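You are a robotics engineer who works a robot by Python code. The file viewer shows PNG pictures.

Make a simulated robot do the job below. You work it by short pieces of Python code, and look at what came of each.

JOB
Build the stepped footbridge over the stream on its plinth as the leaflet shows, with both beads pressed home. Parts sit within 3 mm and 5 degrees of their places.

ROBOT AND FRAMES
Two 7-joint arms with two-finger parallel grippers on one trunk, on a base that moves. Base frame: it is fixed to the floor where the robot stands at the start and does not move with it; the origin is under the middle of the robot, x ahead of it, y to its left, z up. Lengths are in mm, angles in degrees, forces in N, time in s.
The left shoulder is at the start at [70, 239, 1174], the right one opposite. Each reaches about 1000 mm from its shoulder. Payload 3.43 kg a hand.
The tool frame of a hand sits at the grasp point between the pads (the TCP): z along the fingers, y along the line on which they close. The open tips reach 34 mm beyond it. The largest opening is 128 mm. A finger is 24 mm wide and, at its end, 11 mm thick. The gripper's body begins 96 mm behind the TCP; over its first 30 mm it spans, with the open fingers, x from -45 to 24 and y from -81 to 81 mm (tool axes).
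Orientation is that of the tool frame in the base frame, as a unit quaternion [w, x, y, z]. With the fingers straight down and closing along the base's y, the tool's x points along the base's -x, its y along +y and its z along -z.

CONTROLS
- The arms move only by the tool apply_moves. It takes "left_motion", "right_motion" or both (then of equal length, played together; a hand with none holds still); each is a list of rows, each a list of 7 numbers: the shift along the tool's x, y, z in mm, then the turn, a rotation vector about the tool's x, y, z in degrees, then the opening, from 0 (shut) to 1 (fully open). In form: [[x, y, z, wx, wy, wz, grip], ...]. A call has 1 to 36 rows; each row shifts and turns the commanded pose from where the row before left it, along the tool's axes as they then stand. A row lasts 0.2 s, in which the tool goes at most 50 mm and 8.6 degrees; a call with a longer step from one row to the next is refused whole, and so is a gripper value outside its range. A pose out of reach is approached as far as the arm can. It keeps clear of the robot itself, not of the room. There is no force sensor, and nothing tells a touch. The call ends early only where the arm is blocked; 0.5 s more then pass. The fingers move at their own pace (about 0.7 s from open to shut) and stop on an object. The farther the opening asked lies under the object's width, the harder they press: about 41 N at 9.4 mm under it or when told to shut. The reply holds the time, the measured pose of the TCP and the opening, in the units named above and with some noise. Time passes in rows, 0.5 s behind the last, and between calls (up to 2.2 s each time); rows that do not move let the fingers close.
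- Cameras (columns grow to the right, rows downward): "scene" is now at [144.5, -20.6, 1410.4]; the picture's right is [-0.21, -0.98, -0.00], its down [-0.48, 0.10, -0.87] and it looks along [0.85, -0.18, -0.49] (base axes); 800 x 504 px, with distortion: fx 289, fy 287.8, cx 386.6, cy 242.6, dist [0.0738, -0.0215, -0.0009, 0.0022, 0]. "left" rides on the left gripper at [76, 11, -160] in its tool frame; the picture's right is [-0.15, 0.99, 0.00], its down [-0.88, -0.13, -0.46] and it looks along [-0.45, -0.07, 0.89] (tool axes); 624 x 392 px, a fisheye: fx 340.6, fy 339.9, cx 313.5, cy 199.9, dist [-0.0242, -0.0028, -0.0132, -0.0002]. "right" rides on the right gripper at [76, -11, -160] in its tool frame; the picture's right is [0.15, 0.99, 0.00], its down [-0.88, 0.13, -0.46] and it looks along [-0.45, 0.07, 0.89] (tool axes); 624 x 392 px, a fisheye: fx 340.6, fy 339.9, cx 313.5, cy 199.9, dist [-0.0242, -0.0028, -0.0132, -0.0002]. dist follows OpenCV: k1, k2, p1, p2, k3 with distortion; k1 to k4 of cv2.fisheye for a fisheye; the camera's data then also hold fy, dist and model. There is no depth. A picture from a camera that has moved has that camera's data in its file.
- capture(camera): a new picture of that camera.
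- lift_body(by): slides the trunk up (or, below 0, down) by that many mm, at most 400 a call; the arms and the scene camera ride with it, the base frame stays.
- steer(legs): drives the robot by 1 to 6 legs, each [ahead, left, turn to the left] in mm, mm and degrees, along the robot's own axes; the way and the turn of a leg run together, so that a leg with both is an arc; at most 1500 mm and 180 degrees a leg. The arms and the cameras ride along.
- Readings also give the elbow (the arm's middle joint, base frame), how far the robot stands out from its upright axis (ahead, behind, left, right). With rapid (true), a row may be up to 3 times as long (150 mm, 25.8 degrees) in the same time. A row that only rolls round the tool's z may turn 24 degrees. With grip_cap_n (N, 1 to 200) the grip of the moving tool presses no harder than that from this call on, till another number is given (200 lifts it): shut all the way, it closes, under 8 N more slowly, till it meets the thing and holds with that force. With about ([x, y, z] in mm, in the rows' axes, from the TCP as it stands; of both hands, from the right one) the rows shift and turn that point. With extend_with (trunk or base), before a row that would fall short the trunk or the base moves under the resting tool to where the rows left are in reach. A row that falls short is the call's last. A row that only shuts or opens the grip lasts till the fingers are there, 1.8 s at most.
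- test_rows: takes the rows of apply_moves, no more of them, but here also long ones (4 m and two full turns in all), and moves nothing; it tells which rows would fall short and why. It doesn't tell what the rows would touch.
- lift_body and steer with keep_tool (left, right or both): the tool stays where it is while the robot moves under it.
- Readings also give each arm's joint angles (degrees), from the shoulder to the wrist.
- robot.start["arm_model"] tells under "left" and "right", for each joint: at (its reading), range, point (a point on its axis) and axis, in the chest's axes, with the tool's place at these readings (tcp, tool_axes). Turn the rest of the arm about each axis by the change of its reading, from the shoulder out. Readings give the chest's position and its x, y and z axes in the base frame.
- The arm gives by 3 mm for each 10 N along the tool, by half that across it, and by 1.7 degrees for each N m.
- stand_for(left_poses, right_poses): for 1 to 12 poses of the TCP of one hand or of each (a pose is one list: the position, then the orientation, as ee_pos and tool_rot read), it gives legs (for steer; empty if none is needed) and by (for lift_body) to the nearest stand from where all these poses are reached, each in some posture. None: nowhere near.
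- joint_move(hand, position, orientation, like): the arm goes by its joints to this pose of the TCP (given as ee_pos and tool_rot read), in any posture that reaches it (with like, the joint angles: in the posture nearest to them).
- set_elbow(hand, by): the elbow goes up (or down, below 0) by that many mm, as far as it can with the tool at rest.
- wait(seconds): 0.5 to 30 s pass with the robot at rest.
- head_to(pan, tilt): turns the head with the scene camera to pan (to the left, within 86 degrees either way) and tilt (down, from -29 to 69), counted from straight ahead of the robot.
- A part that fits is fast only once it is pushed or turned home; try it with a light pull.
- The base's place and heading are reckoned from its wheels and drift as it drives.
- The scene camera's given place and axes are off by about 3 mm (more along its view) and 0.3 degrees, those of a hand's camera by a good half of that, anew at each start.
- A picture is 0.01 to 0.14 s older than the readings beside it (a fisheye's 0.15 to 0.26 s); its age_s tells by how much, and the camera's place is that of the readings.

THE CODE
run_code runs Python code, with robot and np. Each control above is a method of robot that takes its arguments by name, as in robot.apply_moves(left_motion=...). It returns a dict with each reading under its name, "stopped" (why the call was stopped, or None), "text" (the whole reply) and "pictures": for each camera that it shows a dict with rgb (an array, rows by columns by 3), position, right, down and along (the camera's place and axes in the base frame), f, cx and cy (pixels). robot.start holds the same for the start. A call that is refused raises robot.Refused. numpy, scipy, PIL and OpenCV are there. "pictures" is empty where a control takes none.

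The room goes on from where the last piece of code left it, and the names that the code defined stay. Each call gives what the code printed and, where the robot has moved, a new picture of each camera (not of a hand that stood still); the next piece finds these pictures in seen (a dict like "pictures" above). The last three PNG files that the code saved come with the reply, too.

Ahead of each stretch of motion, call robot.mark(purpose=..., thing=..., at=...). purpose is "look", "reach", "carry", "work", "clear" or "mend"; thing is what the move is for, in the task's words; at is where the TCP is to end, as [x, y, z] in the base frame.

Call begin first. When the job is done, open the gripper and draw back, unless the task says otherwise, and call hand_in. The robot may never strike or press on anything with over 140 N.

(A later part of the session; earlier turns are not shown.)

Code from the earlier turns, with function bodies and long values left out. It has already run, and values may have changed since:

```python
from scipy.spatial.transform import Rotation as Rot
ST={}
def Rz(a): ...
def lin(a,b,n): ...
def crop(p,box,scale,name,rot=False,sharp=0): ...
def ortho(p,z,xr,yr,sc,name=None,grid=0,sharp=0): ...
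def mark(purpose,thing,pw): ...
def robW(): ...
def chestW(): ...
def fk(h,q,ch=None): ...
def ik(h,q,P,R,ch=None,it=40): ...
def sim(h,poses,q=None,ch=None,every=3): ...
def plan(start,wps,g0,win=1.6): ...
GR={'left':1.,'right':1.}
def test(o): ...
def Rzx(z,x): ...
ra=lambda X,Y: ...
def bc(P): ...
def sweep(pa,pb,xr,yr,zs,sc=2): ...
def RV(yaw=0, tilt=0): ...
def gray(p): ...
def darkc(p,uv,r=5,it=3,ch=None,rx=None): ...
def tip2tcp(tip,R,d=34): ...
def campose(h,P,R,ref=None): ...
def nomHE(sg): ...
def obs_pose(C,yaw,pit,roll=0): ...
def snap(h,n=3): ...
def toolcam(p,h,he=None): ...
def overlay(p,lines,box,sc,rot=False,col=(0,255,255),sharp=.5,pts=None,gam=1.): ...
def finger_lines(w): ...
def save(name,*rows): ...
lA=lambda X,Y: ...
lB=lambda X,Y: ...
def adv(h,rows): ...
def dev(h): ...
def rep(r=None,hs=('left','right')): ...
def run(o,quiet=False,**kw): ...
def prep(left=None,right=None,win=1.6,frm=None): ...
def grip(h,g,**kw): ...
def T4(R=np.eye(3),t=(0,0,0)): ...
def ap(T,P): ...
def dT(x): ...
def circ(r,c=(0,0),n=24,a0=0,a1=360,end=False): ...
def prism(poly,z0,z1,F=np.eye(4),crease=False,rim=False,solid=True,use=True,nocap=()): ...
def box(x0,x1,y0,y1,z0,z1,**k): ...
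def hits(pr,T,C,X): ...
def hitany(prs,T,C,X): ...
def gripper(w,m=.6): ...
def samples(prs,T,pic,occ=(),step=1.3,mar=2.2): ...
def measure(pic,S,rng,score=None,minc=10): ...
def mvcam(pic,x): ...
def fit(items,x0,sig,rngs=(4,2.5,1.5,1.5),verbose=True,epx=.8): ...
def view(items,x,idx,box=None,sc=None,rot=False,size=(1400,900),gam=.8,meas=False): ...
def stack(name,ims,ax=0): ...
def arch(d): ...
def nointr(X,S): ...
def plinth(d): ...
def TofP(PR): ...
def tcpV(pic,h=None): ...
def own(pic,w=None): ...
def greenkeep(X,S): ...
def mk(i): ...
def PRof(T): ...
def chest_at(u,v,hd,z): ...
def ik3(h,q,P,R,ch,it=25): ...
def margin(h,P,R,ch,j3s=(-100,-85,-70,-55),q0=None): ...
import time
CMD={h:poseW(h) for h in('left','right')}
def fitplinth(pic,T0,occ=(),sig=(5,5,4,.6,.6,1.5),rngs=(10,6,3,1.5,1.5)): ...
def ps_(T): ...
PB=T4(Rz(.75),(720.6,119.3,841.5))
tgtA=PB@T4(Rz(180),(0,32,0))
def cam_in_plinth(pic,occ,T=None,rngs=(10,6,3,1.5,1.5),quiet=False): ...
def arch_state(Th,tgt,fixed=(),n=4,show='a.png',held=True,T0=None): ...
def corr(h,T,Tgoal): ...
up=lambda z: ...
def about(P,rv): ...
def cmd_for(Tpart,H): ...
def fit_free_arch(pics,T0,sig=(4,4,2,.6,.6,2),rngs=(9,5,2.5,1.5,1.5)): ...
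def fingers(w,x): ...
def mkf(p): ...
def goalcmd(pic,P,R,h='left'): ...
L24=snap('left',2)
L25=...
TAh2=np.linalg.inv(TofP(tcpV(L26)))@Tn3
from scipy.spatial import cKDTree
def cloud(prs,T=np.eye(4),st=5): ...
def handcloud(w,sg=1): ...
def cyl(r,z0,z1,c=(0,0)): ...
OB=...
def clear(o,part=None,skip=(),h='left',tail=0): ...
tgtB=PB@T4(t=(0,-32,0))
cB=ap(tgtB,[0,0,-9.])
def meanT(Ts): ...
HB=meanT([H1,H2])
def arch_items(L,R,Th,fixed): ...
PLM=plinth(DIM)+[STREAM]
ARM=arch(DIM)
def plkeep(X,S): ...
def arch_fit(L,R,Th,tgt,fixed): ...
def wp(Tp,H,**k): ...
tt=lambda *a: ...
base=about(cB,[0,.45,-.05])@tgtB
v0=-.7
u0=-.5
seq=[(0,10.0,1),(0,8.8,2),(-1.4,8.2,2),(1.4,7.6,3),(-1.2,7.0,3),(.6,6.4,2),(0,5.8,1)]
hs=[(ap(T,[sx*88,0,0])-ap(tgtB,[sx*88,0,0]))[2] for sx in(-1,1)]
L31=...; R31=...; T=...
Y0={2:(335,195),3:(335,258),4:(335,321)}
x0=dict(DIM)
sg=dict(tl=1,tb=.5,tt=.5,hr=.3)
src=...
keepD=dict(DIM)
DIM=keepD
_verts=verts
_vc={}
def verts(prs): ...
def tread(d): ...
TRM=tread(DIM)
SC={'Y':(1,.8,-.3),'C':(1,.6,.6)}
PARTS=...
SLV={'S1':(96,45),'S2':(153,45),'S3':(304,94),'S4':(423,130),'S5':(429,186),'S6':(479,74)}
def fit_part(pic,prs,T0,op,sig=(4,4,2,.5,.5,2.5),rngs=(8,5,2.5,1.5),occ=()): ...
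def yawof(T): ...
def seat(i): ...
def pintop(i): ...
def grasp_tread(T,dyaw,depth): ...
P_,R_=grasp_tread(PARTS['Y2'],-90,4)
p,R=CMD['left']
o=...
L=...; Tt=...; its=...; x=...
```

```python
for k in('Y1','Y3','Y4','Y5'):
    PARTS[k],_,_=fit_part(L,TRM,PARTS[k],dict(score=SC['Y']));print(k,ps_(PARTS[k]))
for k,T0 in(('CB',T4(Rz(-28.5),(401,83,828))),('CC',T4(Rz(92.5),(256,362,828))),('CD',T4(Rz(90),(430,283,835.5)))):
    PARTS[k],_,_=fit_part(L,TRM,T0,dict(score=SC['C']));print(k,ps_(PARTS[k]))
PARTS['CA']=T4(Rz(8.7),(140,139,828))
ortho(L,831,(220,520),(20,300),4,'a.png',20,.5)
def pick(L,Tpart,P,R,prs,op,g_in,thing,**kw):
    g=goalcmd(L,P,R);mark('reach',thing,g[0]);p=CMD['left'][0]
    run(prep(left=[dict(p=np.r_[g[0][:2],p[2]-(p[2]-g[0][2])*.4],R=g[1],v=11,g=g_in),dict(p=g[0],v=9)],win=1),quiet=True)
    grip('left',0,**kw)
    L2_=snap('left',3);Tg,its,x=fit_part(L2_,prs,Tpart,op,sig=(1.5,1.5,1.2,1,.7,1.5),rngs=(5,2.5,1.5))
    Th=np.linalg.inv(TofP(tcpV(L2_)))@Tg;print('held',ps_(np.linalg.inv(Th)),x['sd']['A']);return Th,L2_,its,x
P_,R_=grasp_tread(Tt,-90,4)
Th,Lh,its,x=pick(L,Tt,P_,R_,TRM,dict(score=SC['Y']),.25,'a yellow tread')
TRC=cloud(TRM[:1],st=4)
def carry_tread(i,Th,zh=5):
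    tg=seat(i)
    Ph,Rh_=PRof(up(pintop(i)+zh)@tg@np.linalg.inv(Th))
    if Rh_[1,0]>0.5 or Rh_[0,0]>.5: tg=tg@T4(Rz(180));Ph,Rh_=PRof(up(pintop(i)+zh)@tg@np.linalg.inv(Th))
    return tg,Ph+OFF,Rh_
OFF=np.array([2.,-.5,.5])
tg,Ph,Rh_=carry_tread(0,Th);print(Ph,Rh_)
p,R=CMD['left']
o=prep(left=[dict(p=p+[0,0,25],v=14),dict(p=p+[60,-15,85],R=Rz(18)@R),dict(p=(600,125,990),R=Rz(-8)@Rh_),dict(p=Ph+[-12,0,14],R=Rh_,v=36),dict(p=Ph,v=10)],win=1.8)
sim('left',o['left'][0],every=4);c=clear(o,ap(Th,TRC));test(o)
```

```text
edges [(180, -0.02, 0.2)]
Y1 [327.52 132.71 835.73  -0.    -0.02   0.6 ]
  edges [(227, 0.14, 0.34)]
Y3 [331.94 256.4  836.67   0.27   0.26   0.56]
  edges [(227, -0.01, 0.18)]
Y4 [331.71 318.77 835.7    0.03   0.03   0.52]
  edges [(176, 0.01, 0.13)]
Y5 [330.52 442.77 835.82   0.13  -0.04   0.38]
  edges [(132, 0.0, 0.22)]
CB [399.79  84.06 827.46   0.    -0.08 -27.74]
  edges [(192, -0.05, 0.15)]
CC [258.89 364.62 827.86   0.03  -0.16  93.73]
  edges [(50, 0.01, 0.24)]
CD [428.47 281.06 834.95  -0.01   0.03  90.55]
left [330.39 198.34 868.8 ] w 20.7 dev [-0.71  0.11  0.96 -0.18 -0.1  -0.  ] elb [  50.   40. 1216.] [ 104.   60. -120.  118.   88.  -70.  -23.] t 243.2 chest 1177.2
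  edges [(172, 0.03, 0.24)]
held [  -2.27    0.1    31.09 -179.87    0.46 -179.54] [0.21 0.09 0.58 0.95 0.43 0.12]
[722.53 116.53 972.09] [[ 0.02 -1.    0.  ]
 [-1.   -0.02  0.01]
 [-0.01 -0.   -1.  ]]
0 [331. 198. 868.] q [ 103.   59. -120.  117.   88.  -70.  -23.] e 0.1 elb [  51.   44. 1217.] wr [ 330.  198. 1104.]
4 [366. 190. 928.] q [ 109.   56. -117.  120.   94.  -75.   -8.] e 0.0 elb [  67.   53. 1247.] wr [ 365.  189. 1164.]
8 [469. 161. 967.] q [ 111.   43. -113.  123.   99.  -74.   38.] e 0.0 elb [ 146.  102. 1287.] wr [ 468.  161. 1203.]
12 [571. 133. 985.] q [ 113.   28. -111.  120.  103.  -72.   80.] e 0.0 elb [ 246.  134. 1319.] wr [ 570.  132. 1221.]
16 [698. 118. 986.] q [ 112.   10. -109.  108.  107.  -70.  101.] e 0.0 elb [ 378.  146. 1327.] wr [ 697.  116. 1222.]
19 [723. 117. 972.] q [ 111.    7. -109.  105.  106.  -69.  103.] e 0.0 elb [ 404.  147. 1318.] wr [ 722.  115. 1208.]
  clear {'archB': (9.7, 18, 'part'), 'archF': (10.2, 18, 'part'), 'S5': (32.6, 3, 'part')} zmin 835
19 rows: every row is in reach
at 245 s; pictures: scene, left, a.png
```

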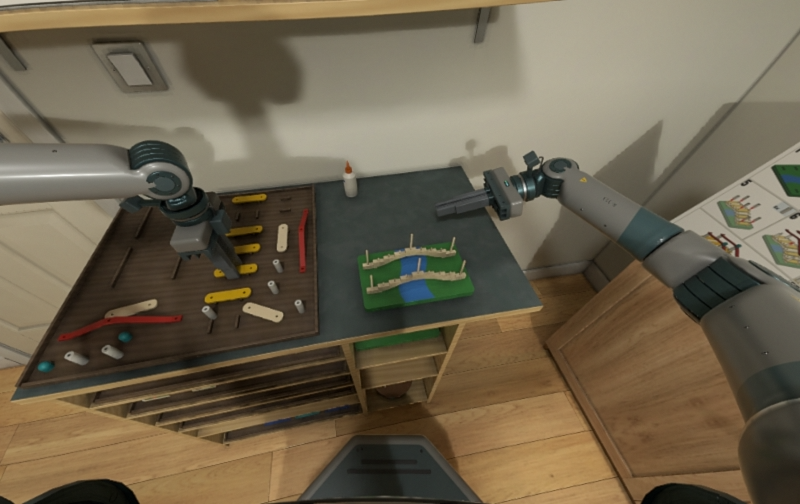

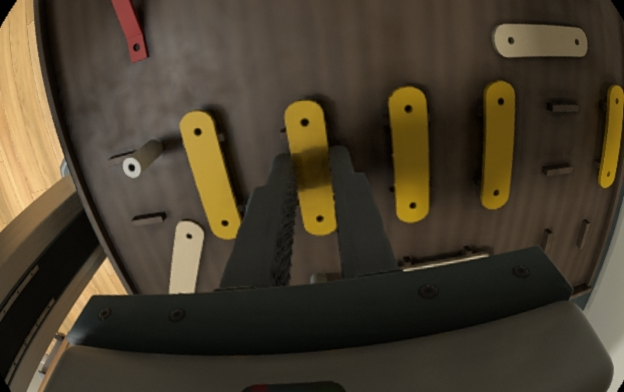

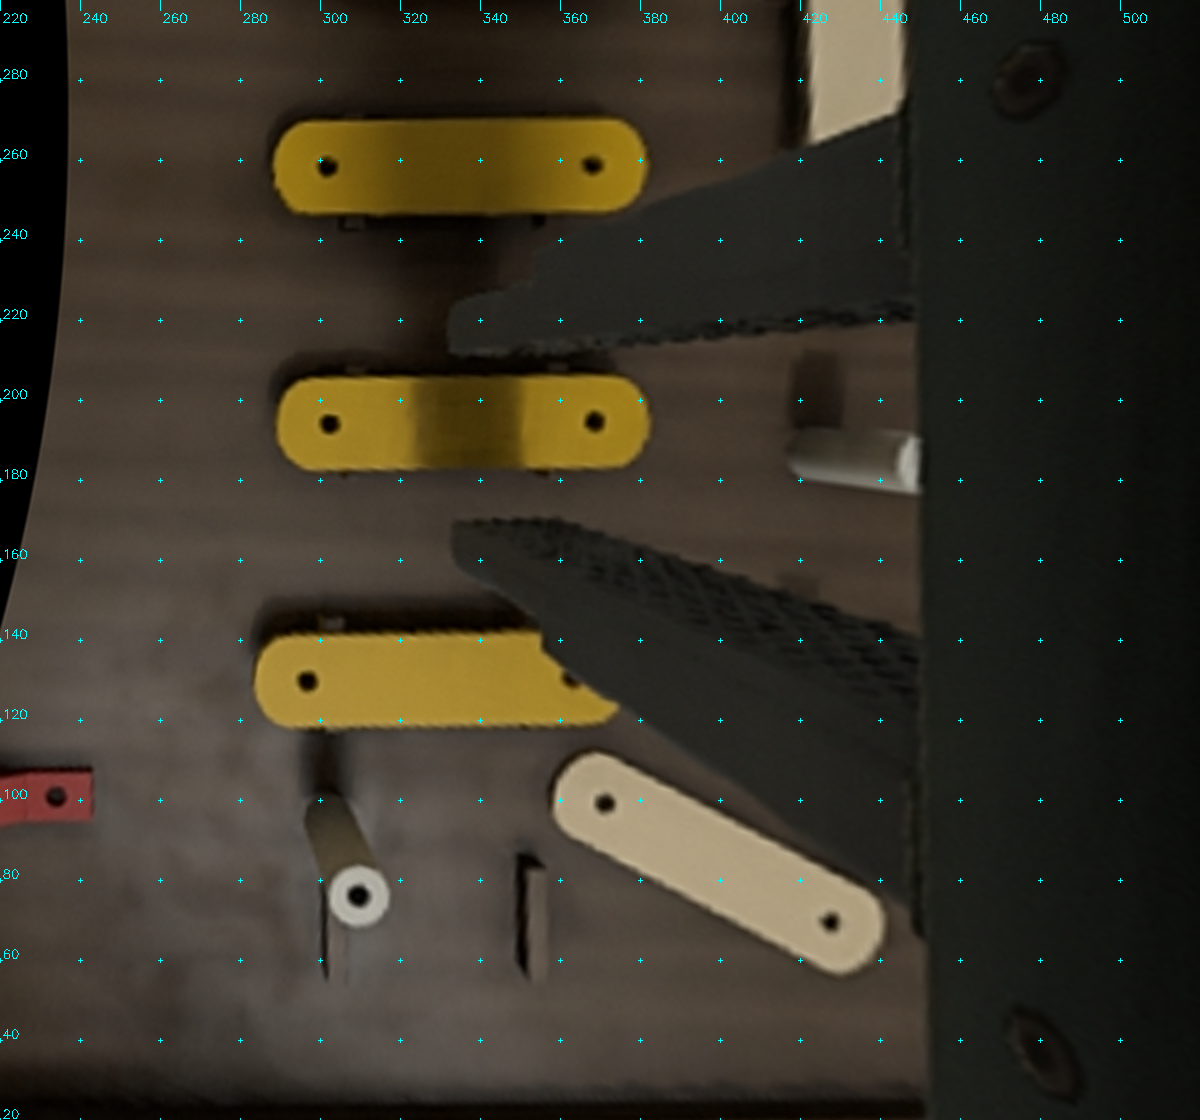

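```python
PLACED={}   # name -> (prisms,T,opts)
LAST=dict(cl=np.array([-2.5,1,-2,0,0,0.]),cr=np.array([.3,-.1,-1.3,.05,-.27,-.05]),F0=np.zeros(6),F1=np.zeros(6))
ASC=dict(score=(1,.3,.4),keep=nointr)
def bridge_fit(L,R,prs=None,Th=None,op=None,sigA=(.7,.7,.9,1,.7,.7),T0=None,verbose=True,wide=False):
    cl=lambda x:mvcam(L,x['cl']);cr=lambda x:mvcam(R,x['cr'])
    objs=[(PLM,lambda x:PB,dict(minc=6,keep=plkeep)),(ARM,lambda x:tgtA@dT(x['F0']),ASC),(ARM,lambda x:tgtB@dT(x['F1']),ASC)]
    x0=dict(LAST,A=np.zeros(6));cs=[2,2,2,.25,.25,.25];fs=[.3,.3,.15,.7,.08,.15];sg=dict(cl=cs,cr=[.7,.7,.7,.15,.15,.15],F0=fs,F1=fs)
    x0['F0']=x0['F0']*.7;x0['F1']=x0['F1']*.7;x0['cl']=np.r_[x0['cl'][:3],0,0,0]
    for k,(pp,Tp,oo) in PLACED.items():
        x0[k]=np.zeros(6);sg[k]=[.3,.3,.25,.3,.3,.4];objs.append((pp,lambda x,k=k,Tp=Tp:Tp@dT(x[k]),oo))
    nS=len(objs)
    if prs is not None:
        TA=(lambda x:TofP(tcpV(cl(x)))@Th@dT(x['A'])) if T0 is None else (lambda x:T0@dT(x['A']))
        objs.append((prs,TA,op))
    gL,gL2,gR=gripper(L['w']),gripper(L['w'],1.5),gripper(R['w'])
    class Lazy:
        def __init__(s,f): s.f=f
        def __iter__(s): return iter(s.f())
    def mk(i,cam):
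        def f(x):
            c=cl(x) if cam==0 else cr(x)
            def occ():
                o=[(gL,TofP(tcpV(c)),30)] if cam==0 else [(gR,TofP(tcpV(c)),30),(gL2,TofP(tcpV(cl(x))),0)]
                for j,(pp,Tf,_) in enumerate(objs):
                    if j!=i: o.append((pp,Tf(x),150 if (i in(1,2) and j>0) else -.8))
                return o
            return c,objs[i][0],objs[i][1](x),Lazy(occ),objs[i][2]
        return f
    its=[mk(i,c) for i in range(len(objs)) for c in(0,1)]
    x=fit(its[:2*nS],x0,dict(cl=cs,cr=sg['cr']),rngs=(7,4,2.5) if wide else (4,2.5),verbose=False)
    if prs is not None: sg['A']=sigA
    x=fit(its,x,sg,rngs=(2.5,1.5),verbose=False)
    for k in LAST: LAST[k]=x[k]
    x['its']=its;x['TB']=objs[1][1](x);x['TF']=objs[2][1](x);x['T']=TA(x) if prs is not None else None
    x['placed']={k:Tp@dT(x[k]) for k,(pp,Tp,oo) in PLACED.items()}
    if verbose:
        rr=[np.concatenate(x['r'][c:2*nS:2]) for c in(0,1)]+(x['r'][2*nS:] if prs is not None else [])
        print('  n/res',[(len(a),round(float(1.48*np.median(np.abs(a))),2)) if len(a) else 0 for a in rr],'cl',x['cl'],'cr',x['cr'][:3]);print('  F0',x['F0'],'F1',x['F1'],'A',x['A'])
    return x
def pins(x,i,z):
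    h=44-8*abs(i)+z;return ap(x['TF'],[24*i,0,h]),ap(x['TB'],[-24*i,0,h])
def show_fit(x,name='a.png',boxL=(150,20,480,270),boxR=(20,10,260,250),s=(3.0,3.1)):
    n=len(x['its']);x2=dict(x)
    stack(name,[view(x['its'],x2,range(0,n,2),box=boxL,sc=s[0],rot=True,gam=.7),view(x['its'],x2,range(1,n,2),box=boxR,sc=s[1],gam=.7)],1)
def tread_goal(x,i,z):
    a,b=pins(x,i,min(z,pintop(i)));T=x['T'];d=(b-a)*np.sign((b-a)@T[:3,0])
    G=T4(Rz(np.degrees(np.arctan2(d[1],d[0]))),np.r_[((a+b)/2)[:2],PB[2,3]+44-8*abs(i)+z]);return G
def tread_err(x,i):
    T=x['T'];hs=sorted([ap(T,[s_*32,0,0]) for s_ in(-1,1)],key=lambda h:h[1]);z=[h[2]-PB[2,3]-44+8*abs(i) for h in hs]
    e=[(h-pins(x,i,min(zz,pintop(i)))[k])[:2] for k,(h,zz) in enumerate(zip(hs,z))]
    print('  holes-pins front',e[0],'back',e[1],'height over seat',np.round(z,2),'roll %.1f'%np.degrees(np.arcsin(T[2,1])));return np.array(e),np.array(z)
mark('carry','a yellow tread',Ph)
r=run(o)
L,R=snap('left',3),snap('right',3)
t_=time.time();x=bridge_fit(L,R,TRM,Th,dict(score=SC['Y']),wide=True);print(time.time()-t_);tread_err(x,0);show_fit(x)
```

```text
left [723.55 115.24 972.6 ] w 20.7 dev [ 1.02 -1.29  0.51 -0.39  0.21  0.12] elb [ 401.  144. 1325.] [ 112.    7. -110.  106.  107.  -68.  103.] t 250.2 chest 1176.5
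  n/res [(822, 0.23), (888, 0.31), (160, 0.33), (73, 0.3)] cl [-3.31  2.12 -2.37  0.01  0.31 -0.07] cr [-0.91 -0.88 -0.41]
  F0 [ 0.3  -0.14  0.05 -0.04  0.   -0.04] F1 [-0.19  0.43  0.04  0.11 -0.02 -0.02] A [-0.2   0.13  0.63 -0.04  0.14  0.02]
1.9343743324279785
  holes-pins front [ 0.65 -1.21] back [ 0.51 -1.04] height over seat [53.78 53.16] roll 0.3
at 252 s; pictures: scene, left, a.png
```

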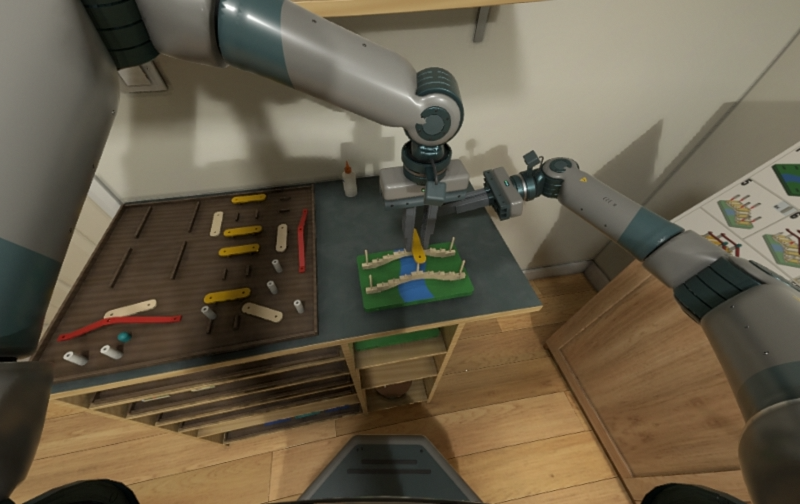

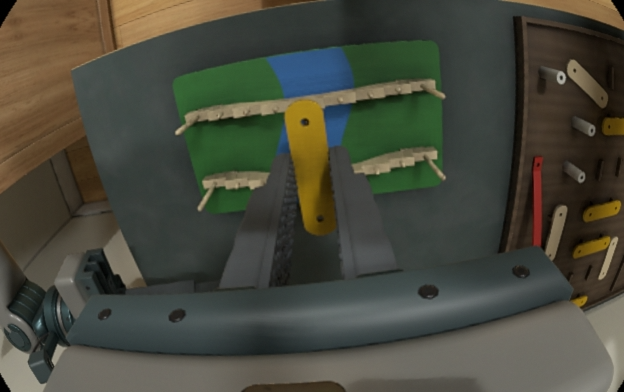

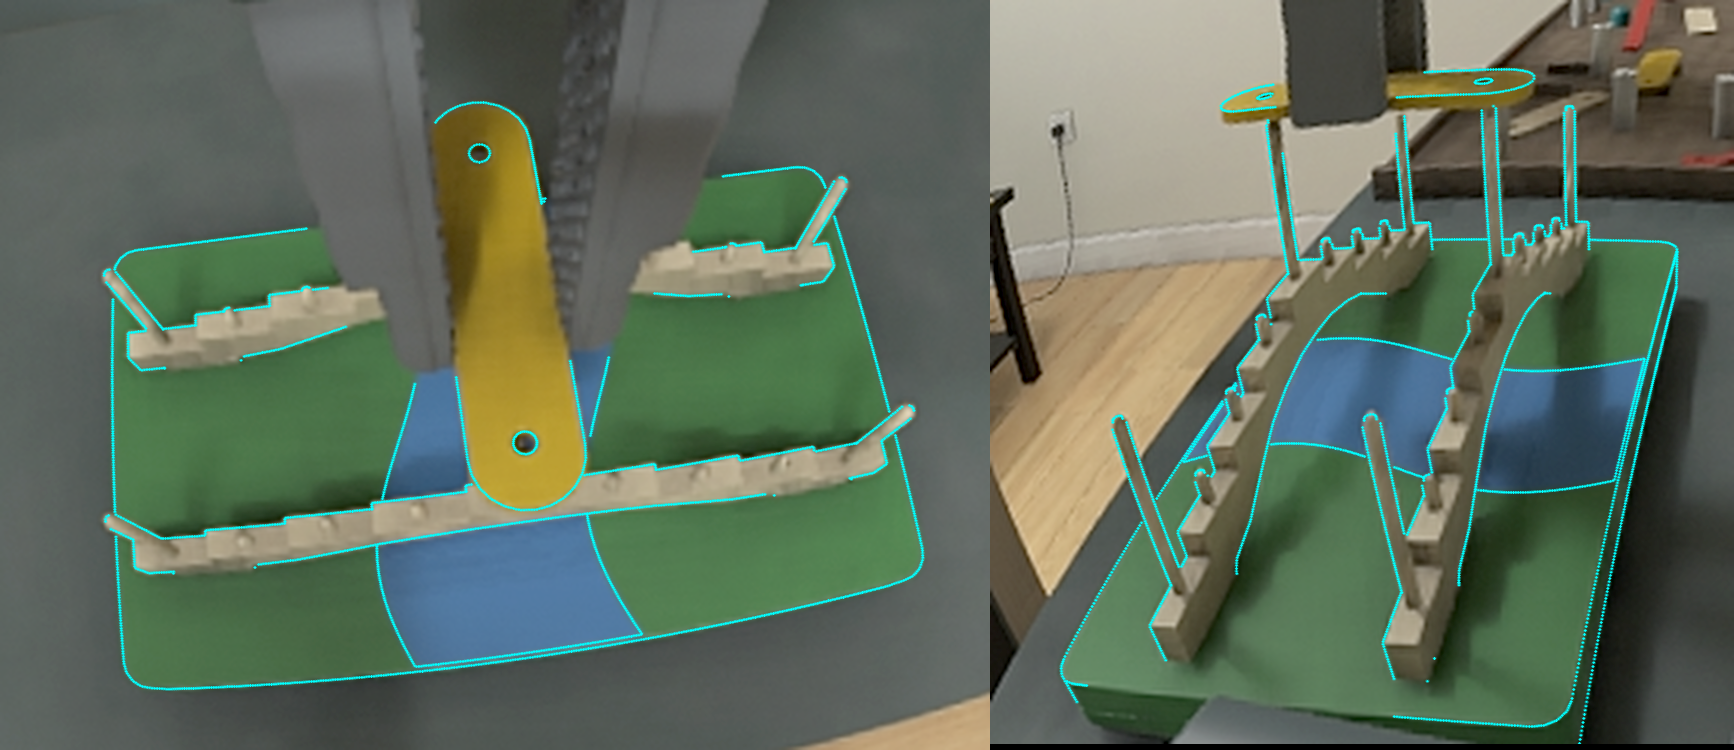

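```python
Hs=[np.linalg.inv(TofP(CMD['left']))@x['T']];H=meanT(Hs);i=0
def dn(x,i,H,zs,vs):
    return run(prep(left=[wp(tread_goal(x,i,z),H,v=v,t=1) for z,v in zip(zs,vs)],win=.6))
mark('work','a yellow tread',cmd_for(tread_goal(x,i,0),H)[0])
r=dn(x,i,H,(51.5,46),(2,1.8))
L,R=snap('left',2),snap('right',3)
x1=bridge_fit(L,R,TRM,Th,dict(score=SC['Y']));e,z=tread_err(x1,0)
stack('a.png',[crop(L,(260,85,360,245),5,None,True,.4),crop(R,(80,15,220,115),8,None,False,.4)],1);
```

```text
left [722.86 116.76 965.4 ] w 20.7 dev [ 1.05 -0.57  0.8  -0.04  0.28  0.08] elb [ 405.  145. 1322.] [ 111.    7. -111.  107.  105.  -68.  104.] t 254.0 chest 1176.5
  n/res [(855, 0.2), (827, 0.31), (151, 0.4), (69, 0.22)] cl [-2.57  0.87 -2.77 -0.02  0.15 -0.02] cr [-1.02 -0.77 -0.54]
  F0 [ 0.36 -0.14  0.06 -0.08 -0.01 -0.04] F1 [-0.29  0.53  0.06  0.24 -0.03 -0.04] A [-0.26  0.1   0.57 -0.25  0.12  0.07]
  holes-pins front [-0.1   0.12] back [-0.31  0.25] height over seat [46.35 46.67] roll -0.1
at 256 s; pictures: scene, left, a.png
```

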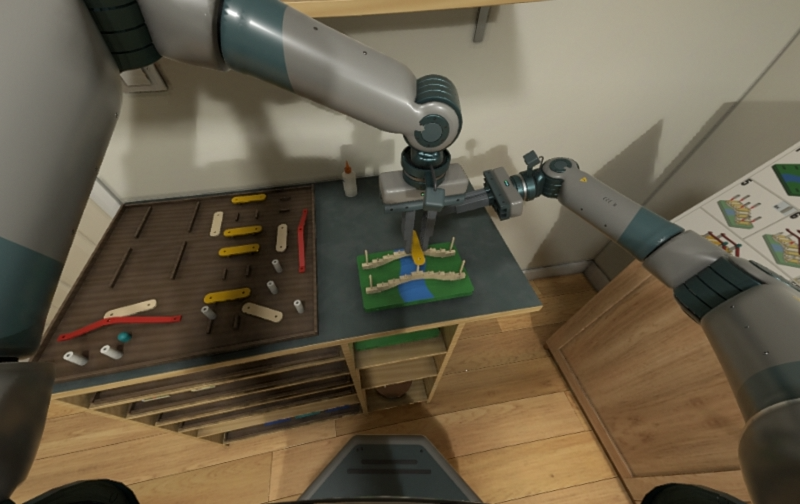

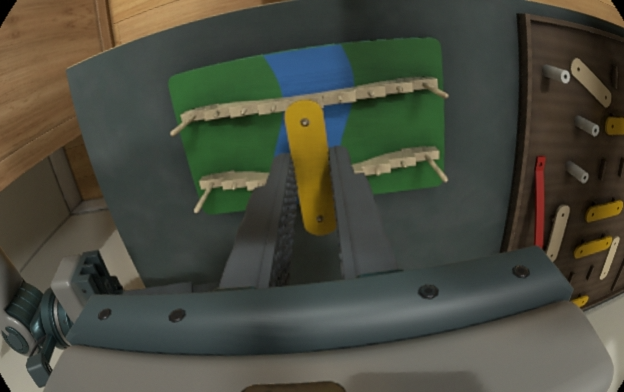

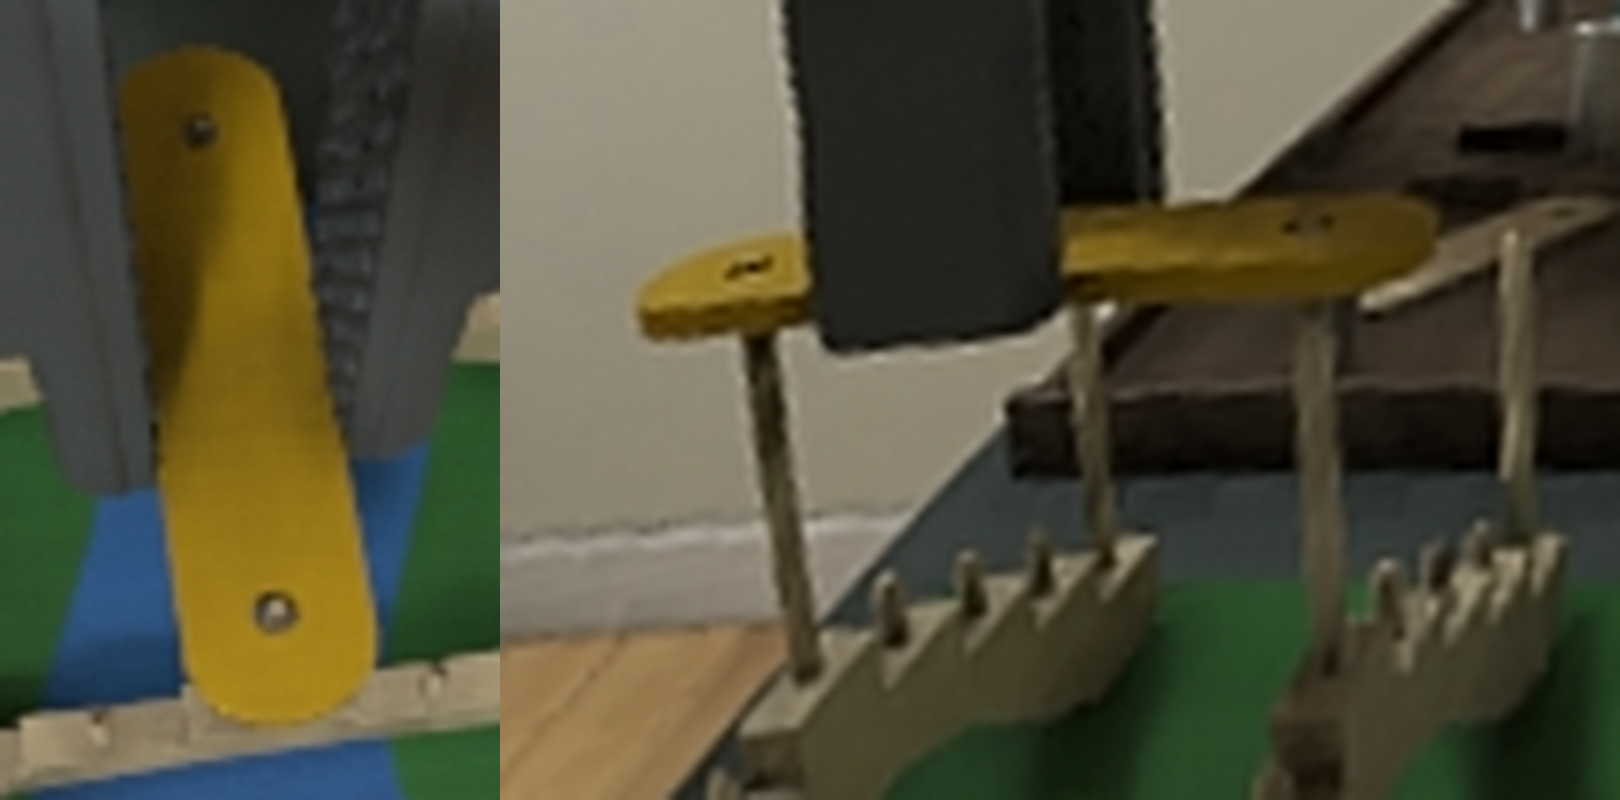

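```python
Hs.append(np.linalg.inv(TofP(CMD['left']))@x1['T']);H=meanT(Hs)
r=dn(x1,0,H,(40,4,0.2),(6,10,3))
L,R=snap('left',2),snap('right',2)
x1=bridge_fit(L,R,TRM,Th,dict(score=SC['Y']));e,z=tread_err(x1,0)
if z.max()<3:
    mark('clear','a yellow tread',CMD['left'][0]);grip('left',.25)
    L,R=snap('left',2),snap('right',3)
    x2=bridge_fit(L,R,TRM,None,dict(score=SC['Y']),T0=x1['T']);e,z=tread_err(x2,0)
stack('a.png',[crop(L,(260,85,360,245),5,None,True,.4),crop(R,(80,45,220,145),8,None,False,.4)],1);
```

```text
left [723.5  117.25 920.3 ] w 20.7 dev [ 1.62 -0.16  1.75  0.18  0.34  0.26] elb [ 412.  156. 1296.] [ 108.    6. -114.  107.  101.  -65.  106.] t 260.0 chest 1175.2
  n/res [(1022, 0.2), (786, 0.3), (125, 0.51), (46, 0.25)] cl [-3.54  1.26 -2.05 -0.03  0.1  -0.12] cr [-1.05 -0.62 -0.61]
  F0 [ 0.34  0.15  0.11  0.04 -0.   -0.03] F1 [-0.31  0.5   0.09  0.27 -0.02 -0.04] A [-0.23  0.11  0.5   0.    0.15  0.03]
  holes-pins front [-0.22 -0.52] back [-0.35 -0.12] height over seat [0.82 1.07] roll 0.1
left [722.41 117.11 919.6 ] w 31.9 dev [ 0.52 -0.3   1.05  0.18  0.34  0.26] elb [ 414.  153. 1296.] [ 108.    6. -114.  107.  101.  -65.  106.] t 261.9 chest 1175.2
  n/res [(997, 0.2), (723, 0.3), (233, 0.34), (67, 0.26)] cl [-4.    1.4  -2.58 -0.08  0.17 -0.08] cr [-0.99 -0.72 -0.52]
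  F0 [ 0.32  0.18  0.12  0.02  0.   -0.03] F1 [-0.29  0.43  0.11  0.08 -0.01 -0.04] A [ 0.12  0.05 -0.03  0.11  0.    0.12]
  holes-pins front [-0.23 -0.48] back [-0.49  0.05] height over seat [0.79 1.04] roll 0.2
at 263 s; pictures: scene, left, a.png
```

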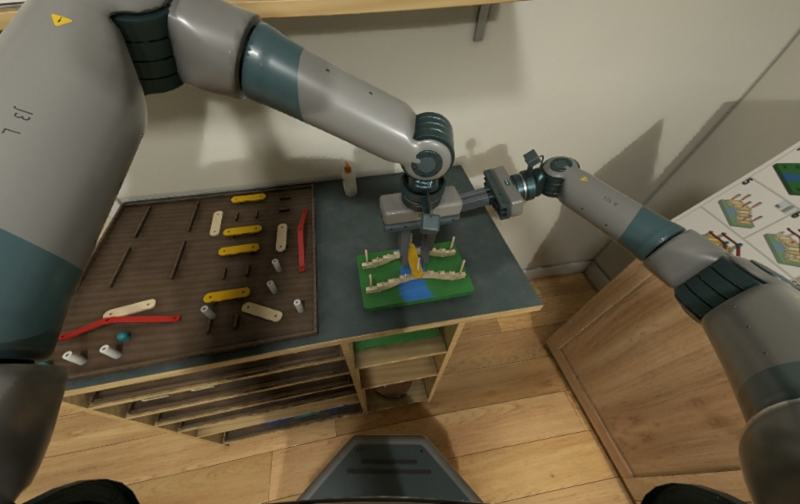

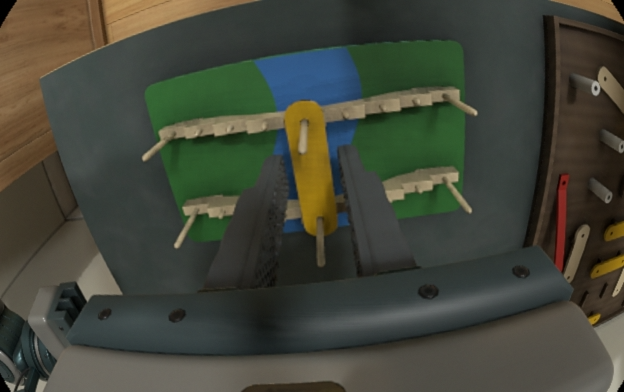

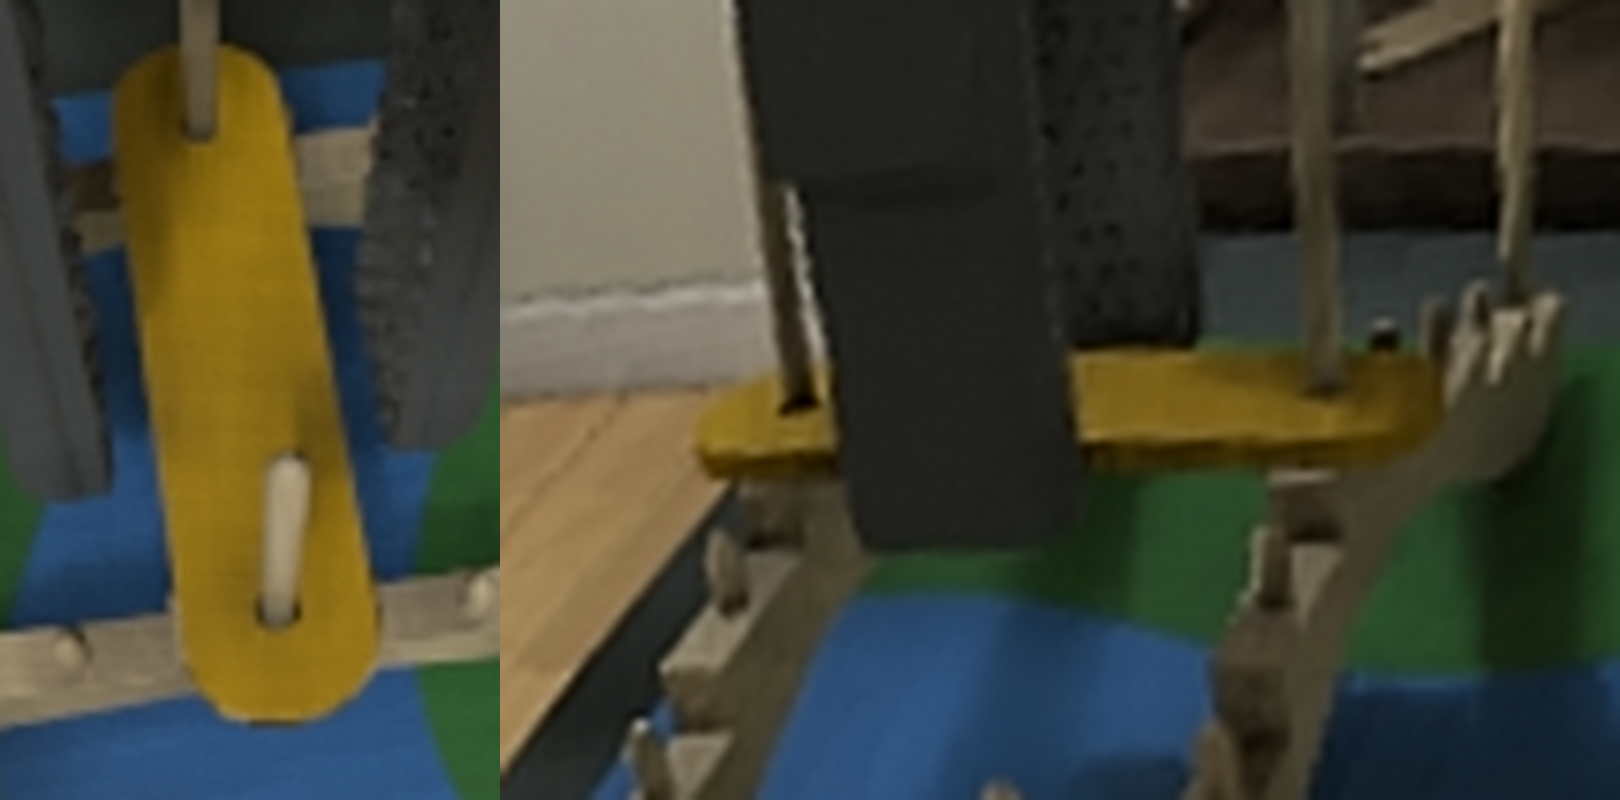

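```python
DIM['tt']=4.;TRM=tread(DIM);TRC=cloud(TRM[:1],st=4)
for k in PARTS: PARTS[k]=up(-1)@PARTS[k]
def setplaced(name,prs,T,op,cl=None):
    PLACED[name]=(prs,T,op);OB[name]=ap(T,cl if cl is not None else cloud([p for p in prs if p['solid']],st=3))
setplaced('t0',TRM,up(-.9)@x2['T'],dict(score=SC['Y']),TRC)
KH=[H@np.linalg.inv(Th)];print(ps_(KH[0]))
def go(o,purpose,thing,part=None,minc=6,skip=(),tail=0):
    c=clear(o,part,skip,tail=tail);q=ST['left_joint angles'];em=[]
    for P,R in o['left'][0]:
        q,e,pts=ik('left',q,P,R);seg=np.linspace(pts[3],pts[5],12)
        em.append(np.hypot(np.clip(288-seg[:,1],0,None),np.clip(1262-seg[:,2],0,None)).min())
    print('  arm-shelf %.0f'%min(em),'end q',np.round(q))
    if c<minc or min(em)<75 or not test(o): raise RuntimeError('path not accepted')
    mark(purpose,thing,o['left'][0][-1][0]);r=run(o)
    if r['stopped']: raise RuntimeError('stopped')
    return r
def slerpR(A,Bm,t): return A@Rot.from_rotvec(t*Rot.from_matrix(A.T@Bm).as_rotvec()).as_matrix()
def to_pregrasp(P_,R_,g,thing,rise=None,h=26,minc=4,ztop=None):
    p,R=CMD['left'];z1=rise or max(p[2]+28,(975 if p[0]>700 else 950))
    pre=P_+[0,0,h];mid=np.array([575,p[1]+8,max(z1,955)]);d=pre-mid;d[2]=0;d/=np.linalg.norm(d)
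    w=[dict(p=(p[0],p[1],z1-14),v=24),dict(p=(p[0]-28,p[1],z1+4),v=36),dict(p=mid,R=slerpR(R,R_,.12),g=g)]
    zt=ztop or 928
    w+=[dict(p=np.r_[(pre-d*22)[:2],max(zt,pre[2]+14)],R=R_),dict(p=pre,v=18)]
    go(prep(left=w,win=1.6),'reach',thing,minc=minc)
def carry(Ph,Rh_,thing,part,zc,lift=22,minc=4,early=False):
    p,R=CMD['left'];ent=np.array([560,Ph[1]+6,zc]);d=ent-p;d[2]=0;D=np.linalg.norm(d);d/=D
    w=[dict(p=p+[0,0,lift],v=14),dict(p=np.r_[(p+d*min(45,D*.3))[:2],max(925,p[2]+lift+20)],R=slerpR(R,Rh_,.1)),dict(p=ent,R=slerpR(R,Rh_,1. if early else .93)),dict(p=np.r_[Ph[0]-10,Ph[1],max(zc,Ph[2]+12)],R=Rh_,v=40),dict(p=Ph+[0,0,6],v=22),dict(p=Ph,v=8)]
    go(prep(left=w,win=1.6),'carry',thing,part,minc)
def place_tread(i,Th,col,Kp,thing,g_open):
    op=dict(score=SC[col]);L,R=snap('left',3),snap('right',3)
    x=bridge_fit(L,R,TRM,Th,op,wide=True);e,z=tread_err(x,i);show_fit(x,'a.png')
    Hs=[np.linalg.inv(TofP(CMD['left']))@x['T']];top=pintop(i)
    if np.abs(e).max()>5 or z.min()<top+.5: raise RuntimeError('hover odd')
    mark('work',thing,cmd_for(tread_goal(x,i,0),Hs[0])[0])
    if np.abs(e).max()>1.6 or not Kp:
        dn(x,i,Hs[0],(top+1.8,),(2.5,));L,R=snap('left',2),snap('right',2)
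        x=bridge_fit(L,R,TRM,Th,op);e,z=tread_err(x,i);Hs.append(np.linalg.inv(TofP(CMD['left']))@x['T'])
    H=meanT(Hs)
    dn(x,i,H,(top+1.3,top-4),(2,1.8));L,R=snap('left',2),snap('right',3)
    x=bridge_fit(L,R,TRM,Th,op);e,z=tread_err(x,i)
    G.update(x=x,L=L,R=R,Hs=Hs,Th=Th,i=i)
    if z.max()>top-2.2 or np.abs(e).max()>1.1: show_fit(x,'b.png');raise RuntimeError('not engaged')
    Hs.append(np.linalg.inv(TofP(CMD['left']))@x['T']);H=meanT(Hs);Kp.append(H@np.linalg.inv(Th))
    seat_tread(x,i,H,Th,col,thing,g_open)
def seat_tread(x,i,H,Th,col,thing,g_open):
    op=dict(score=SC[col])
    dn(x,i,H,(40,4,-.3) if i%4==0 else (-.3,),(6,10,3) if i%4==0 else (2.5,))
    L,R=snap('left',2),snap('right',2);x=bridge_fit(L,R,TRM,Th,op);e,z=tread_err(x,i);G.update(x=x,L=L,R=R)
    if z.max()>2: show_fit(x,'b.png');raise RuntimeError('not seated')
    mark('clear',thing,CMD['left'][0]);grip('left',g_open)
    L,R=snap('left',2),snap('right',3);x=bridge_fit(L,R,TRM,None,op,T0=x['T'],verbose=False);e,z=tread_err(x,i);G.update(x=x,L=L,R=R)
    setplaced('t%d'%i,TRM,x['T'],op,TRC);stack('b.png',[crop(L,(150,20,480,270),2.8,None,True,.4),crop(R,(20,30,260,250),3.2,None,False,.4)],1)
G={}
def yellow(k,i,g_pre=.28,h=26):
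    thing='a yellow tread';op=dict(score=SC['Y'])
    P_,R_=grasp_tread(PARTS[k],-90,3.5);to_pregrasp(P_,R_,g_pre,thing,h=h)
    L=snap('left',2);Tt,its,x=fit_part(L,TRM,PARTS[k],op);print('  found',ps_(Tt))
    if np.abs(Tt[:3,3]-PARTS[k][:3,3]).max()>6: raise RuntimeError('part odd')
    P_,R_=grasp_tread(Tt,-90,3.5);Th,Lh,its,x=pick(L,Tt,P_,R_,TRM,op,.25,thing);G.update(Th=Th)
    if not 18<ST['left_width']<23: raise RuntimeError('grip odd')
    tg,_,_=carry_tread(i,Th);Ph,Rh_=cmd_for(up(pintop(i)+4.5)@tg,meanT(KH)@Th)
    carry(Ph,Rh_,thing,ap(Th,TRC),zc=(986 if i>=0 else 955))
    place_tread(i,Th,'Y',KH,thing,.25)
yellow('Y3',4)
```

```text
[ 0.17  1.7   1.75 -0.24  0.4  -0.25]
  clear {'plinth': (44.4, 0, 'hand'), 'archB': (17.7, 0, 'hand'), 'archF': (14.8, 0, 'hand'), 'S5': (43.8, 14, 'hand'), 't0': (3.1, 0, 'hand')} zmin 858
  arm-shelf 107 end q [ 105.   55. -119.  107.   94.  -72.  -31.]
Traceback (most recent call last):
  File "code76", line 65, in <module>
    yellow('Y3',4)
    ~~~~~~^^^^^^^^
  File "code76", line 57, in yellow
    P_,R_=grasp_tread(PARTS[k],-90,3.5);to_pregrasp(P_,R_,g_pre,thing,h=h)
                                        ~~~~~~~~~~~^^^^^^^^^^^^^^^^^^^^^^^
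  File "code76", line 25, in to_pregrasp
    go(prep(left=w,win=1.6),'reach',thing,minc=minc)
    ~~^^^^^^^^^^^^^^^^^^^^^^^^^^^^^^^^^^^^^^^^^^^^^^
  File "code76", line 14, in go
    if c<minc or min(em)<75 or not test(o): raise RuntimeError('path not accepted')
                                            ^^^^^^^^^^^^^^^^^^^^^^^^^^^^^^^^^^^^^^^
RuntimeError: path not accepted
at 263 s; pictures: none, as the robot has not moved
```

```python
def clear(o,part=None,skip=(),h='left',tail=0,head=2):
    ps,rows=o[h];dense=[];ws=[];g=GR[h]
    for a,b,rw in zip(ps[:-1],ps[1:],rows):
        l=lin(a,b,4);dense+=l[1:];ws+=[128*max(g,rw[6])]*4;g=rw[6]
    if tail: dense=dense[:-4*tail]
    names=[k for k in OB if k not in skip];tr={k:cKDTree(OB[k]) for k in names};best={k:(1e9,0,'') for k in names};zmin=1e9;hc={}
    for i,((P,R),w) in enumerate(zip(dense,ws)):
        if i<4*head and np.linalg.norm((P-ps[0][0])[:2])<1.5: continue
        w=max(int(w),ST[h+'_width'] if part is not None else 0)
        if w not in hc: hc[w]=handcloud(w)
        for nm,c in(('hand',hc[w]),('part',part)):
            if c is None: continue
            X=c@R.T+P;zmin=min(zmin,X[:,2].min())
            for k in names:
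                d=tr[k].query(X,distance_upper_bound=45)[0].min()
                if d<best[k][0]:best[k]=(round(d,1),i//4,nm)
    print('  clear',{k:(float(v[0]),v[1],v[2]) for k,v in best.items() if v[0]<25},'zmin %.0f'%zmin)
    return min(v[0] for v in best.values())
yellow('Y3',4)
```

```text
clear {'archB': (19.1, 3, 'hand'), 'archF': (17.4, 3, 'hand')} zmin 858
  arm-shelf 107 end q [ 105.   55. -119.  107.   94.  -72.  -31.]
20 rows: every row is in reach
left [332.54 255.53 893.6 ] w 35.6 dev [ 0.59 -0.87  1.43 -0.11 -0.01  0.02] elb [  69.   59. 1232.] [ 105.   56. -118.  108.   93.  -72.  -30.] t 271.3 chest 1177.2
  edges [(244, 0.02, 0.27)]
  found [330.96 257.85 836.54   0.27   0.28   0.51]
left [332.31 260.64 866.6 ] w 20.7 dev [ 0.29  0.66  0.6   0.02  0.02 -0.2 ] elb [  76.   66. 1219.] [ 103.   55. -120.  106.   92.  -69.  -31.] t 274.0 chest 1174.6
  edges [(174, 0.04, 0.28)]
held [  -0.58   -0.06   29.81  179.99    0.74 -179.67] [0.21 0.09 0.56 0.94 0.43 0.12]
  clear {'archB': (10.4, 22, 'part'), 'archF': (10.7, 22, 'part')} zmin 849
  arm-shelf 114 end q [ 107.   -6. -110.   90.  107.  -69.  100.]
23 rows: every row is in reach
left [818.19 117.39 940.  ] w 20.7 dev [-0.16 -2.74  0.42 -0.07 -0.12 -0.31] elb [ 495.  137. 1293.] [ 107.   -5. -110.   92.  106.  -69.  101.] t 281.6 chest 1176.2
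  n/res [(1051, 0.22), (742, 0.27), (173, 0.36), (66, 0.32)] cl [-5.04  1.11 -1.71  0.06  0.15 -0.  ] cr [-0.77 -0.78 -0.73]
  F0 [ 0.22  0.1   0.15 -0.04  0.   -0.01] F1 [-0.3   0.48  0.13  0.02 -0.03 -0.01] A [-0.13  0.04  0.18 -0.22 -0.15  0.04]
  holes-pins front [-0.1  -1.02] back [ 0.17 -0.42] height over seat [52.65 52.98] roll -0.5
left [819.13 120.42 933.6 ] w 20.7 dev [ 0.52 -0.61  0.86  0.34  0.03  0.08] elb [ 500.  135. 1289.] [ 106.   -6. -110.   91.  106.  -69.  102.] t 284.7 chest 1176.2
  n/res [(1044, 0.21), (700, 0.29), (173, 0.41), (51, 0.29)] cl [-3.31  1.39 -2.59 -0.09  0.17 -0.14] cr [-0.71 -0.81 -0.74]
  F0 [ 0.22  0.06  0.16 -0.09  0.   -0.01] F1 [-0.31  0.51  0.15  0.05 -0.02 -0.01] A [-0.1   0.04  0.13 -0.05 -0.06  0.05]
  holes-pins front [0.33 0.01] back [0.05 0.61] height over seat [47.12 47.41] roll 0.2
left [819.8 119.9 886.2] w 20.7 dev [ 1.35 -1.1   0.39  0.47  0.15  0.2 ] elb [ 507.  139. 1256.] [ 103.   -7. -114.   90.  103.  -66.  103.] t 290.0 chest 1173.9
  n/res [(1201, 0.22), (734, 0.33), (120, 0.28), (56, 0.51)] cl [-2.89  2.12 -2.68  0.05  0.21 -0.01] cr [-0.83 -0.96 -0.58]
  F0 [ 0.13  0.03  0.19 -0.08 -0.01  0.04] F1 [-0.23  0.4   0.11  0.05 -0.01 -0.04] A [-0.28 -0.01  0.22 -0.29 -0.34 -0.02]
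  holes-pins front [ 0.21 -0.08] back [-0.02  0.2 ] height over seat [0.2  0.85] roll -0.0
left [819.77 120.1  886.  ] w 31.6 dev [ 1.32 -0.9   0.19  0.47  0.15  0.2 ] elb [ 507.  139. 1256.] [ 103.   -7. -114.   90.  103.  -66.  103.] t 292.0 chest 1173.9
  holes-pins front [0.18 0.03] back [-0.27  0.35] height over seat [-0.32  0.31] roll 0.4
at 294 s; pictures: scene, left, a.png, b.png
```

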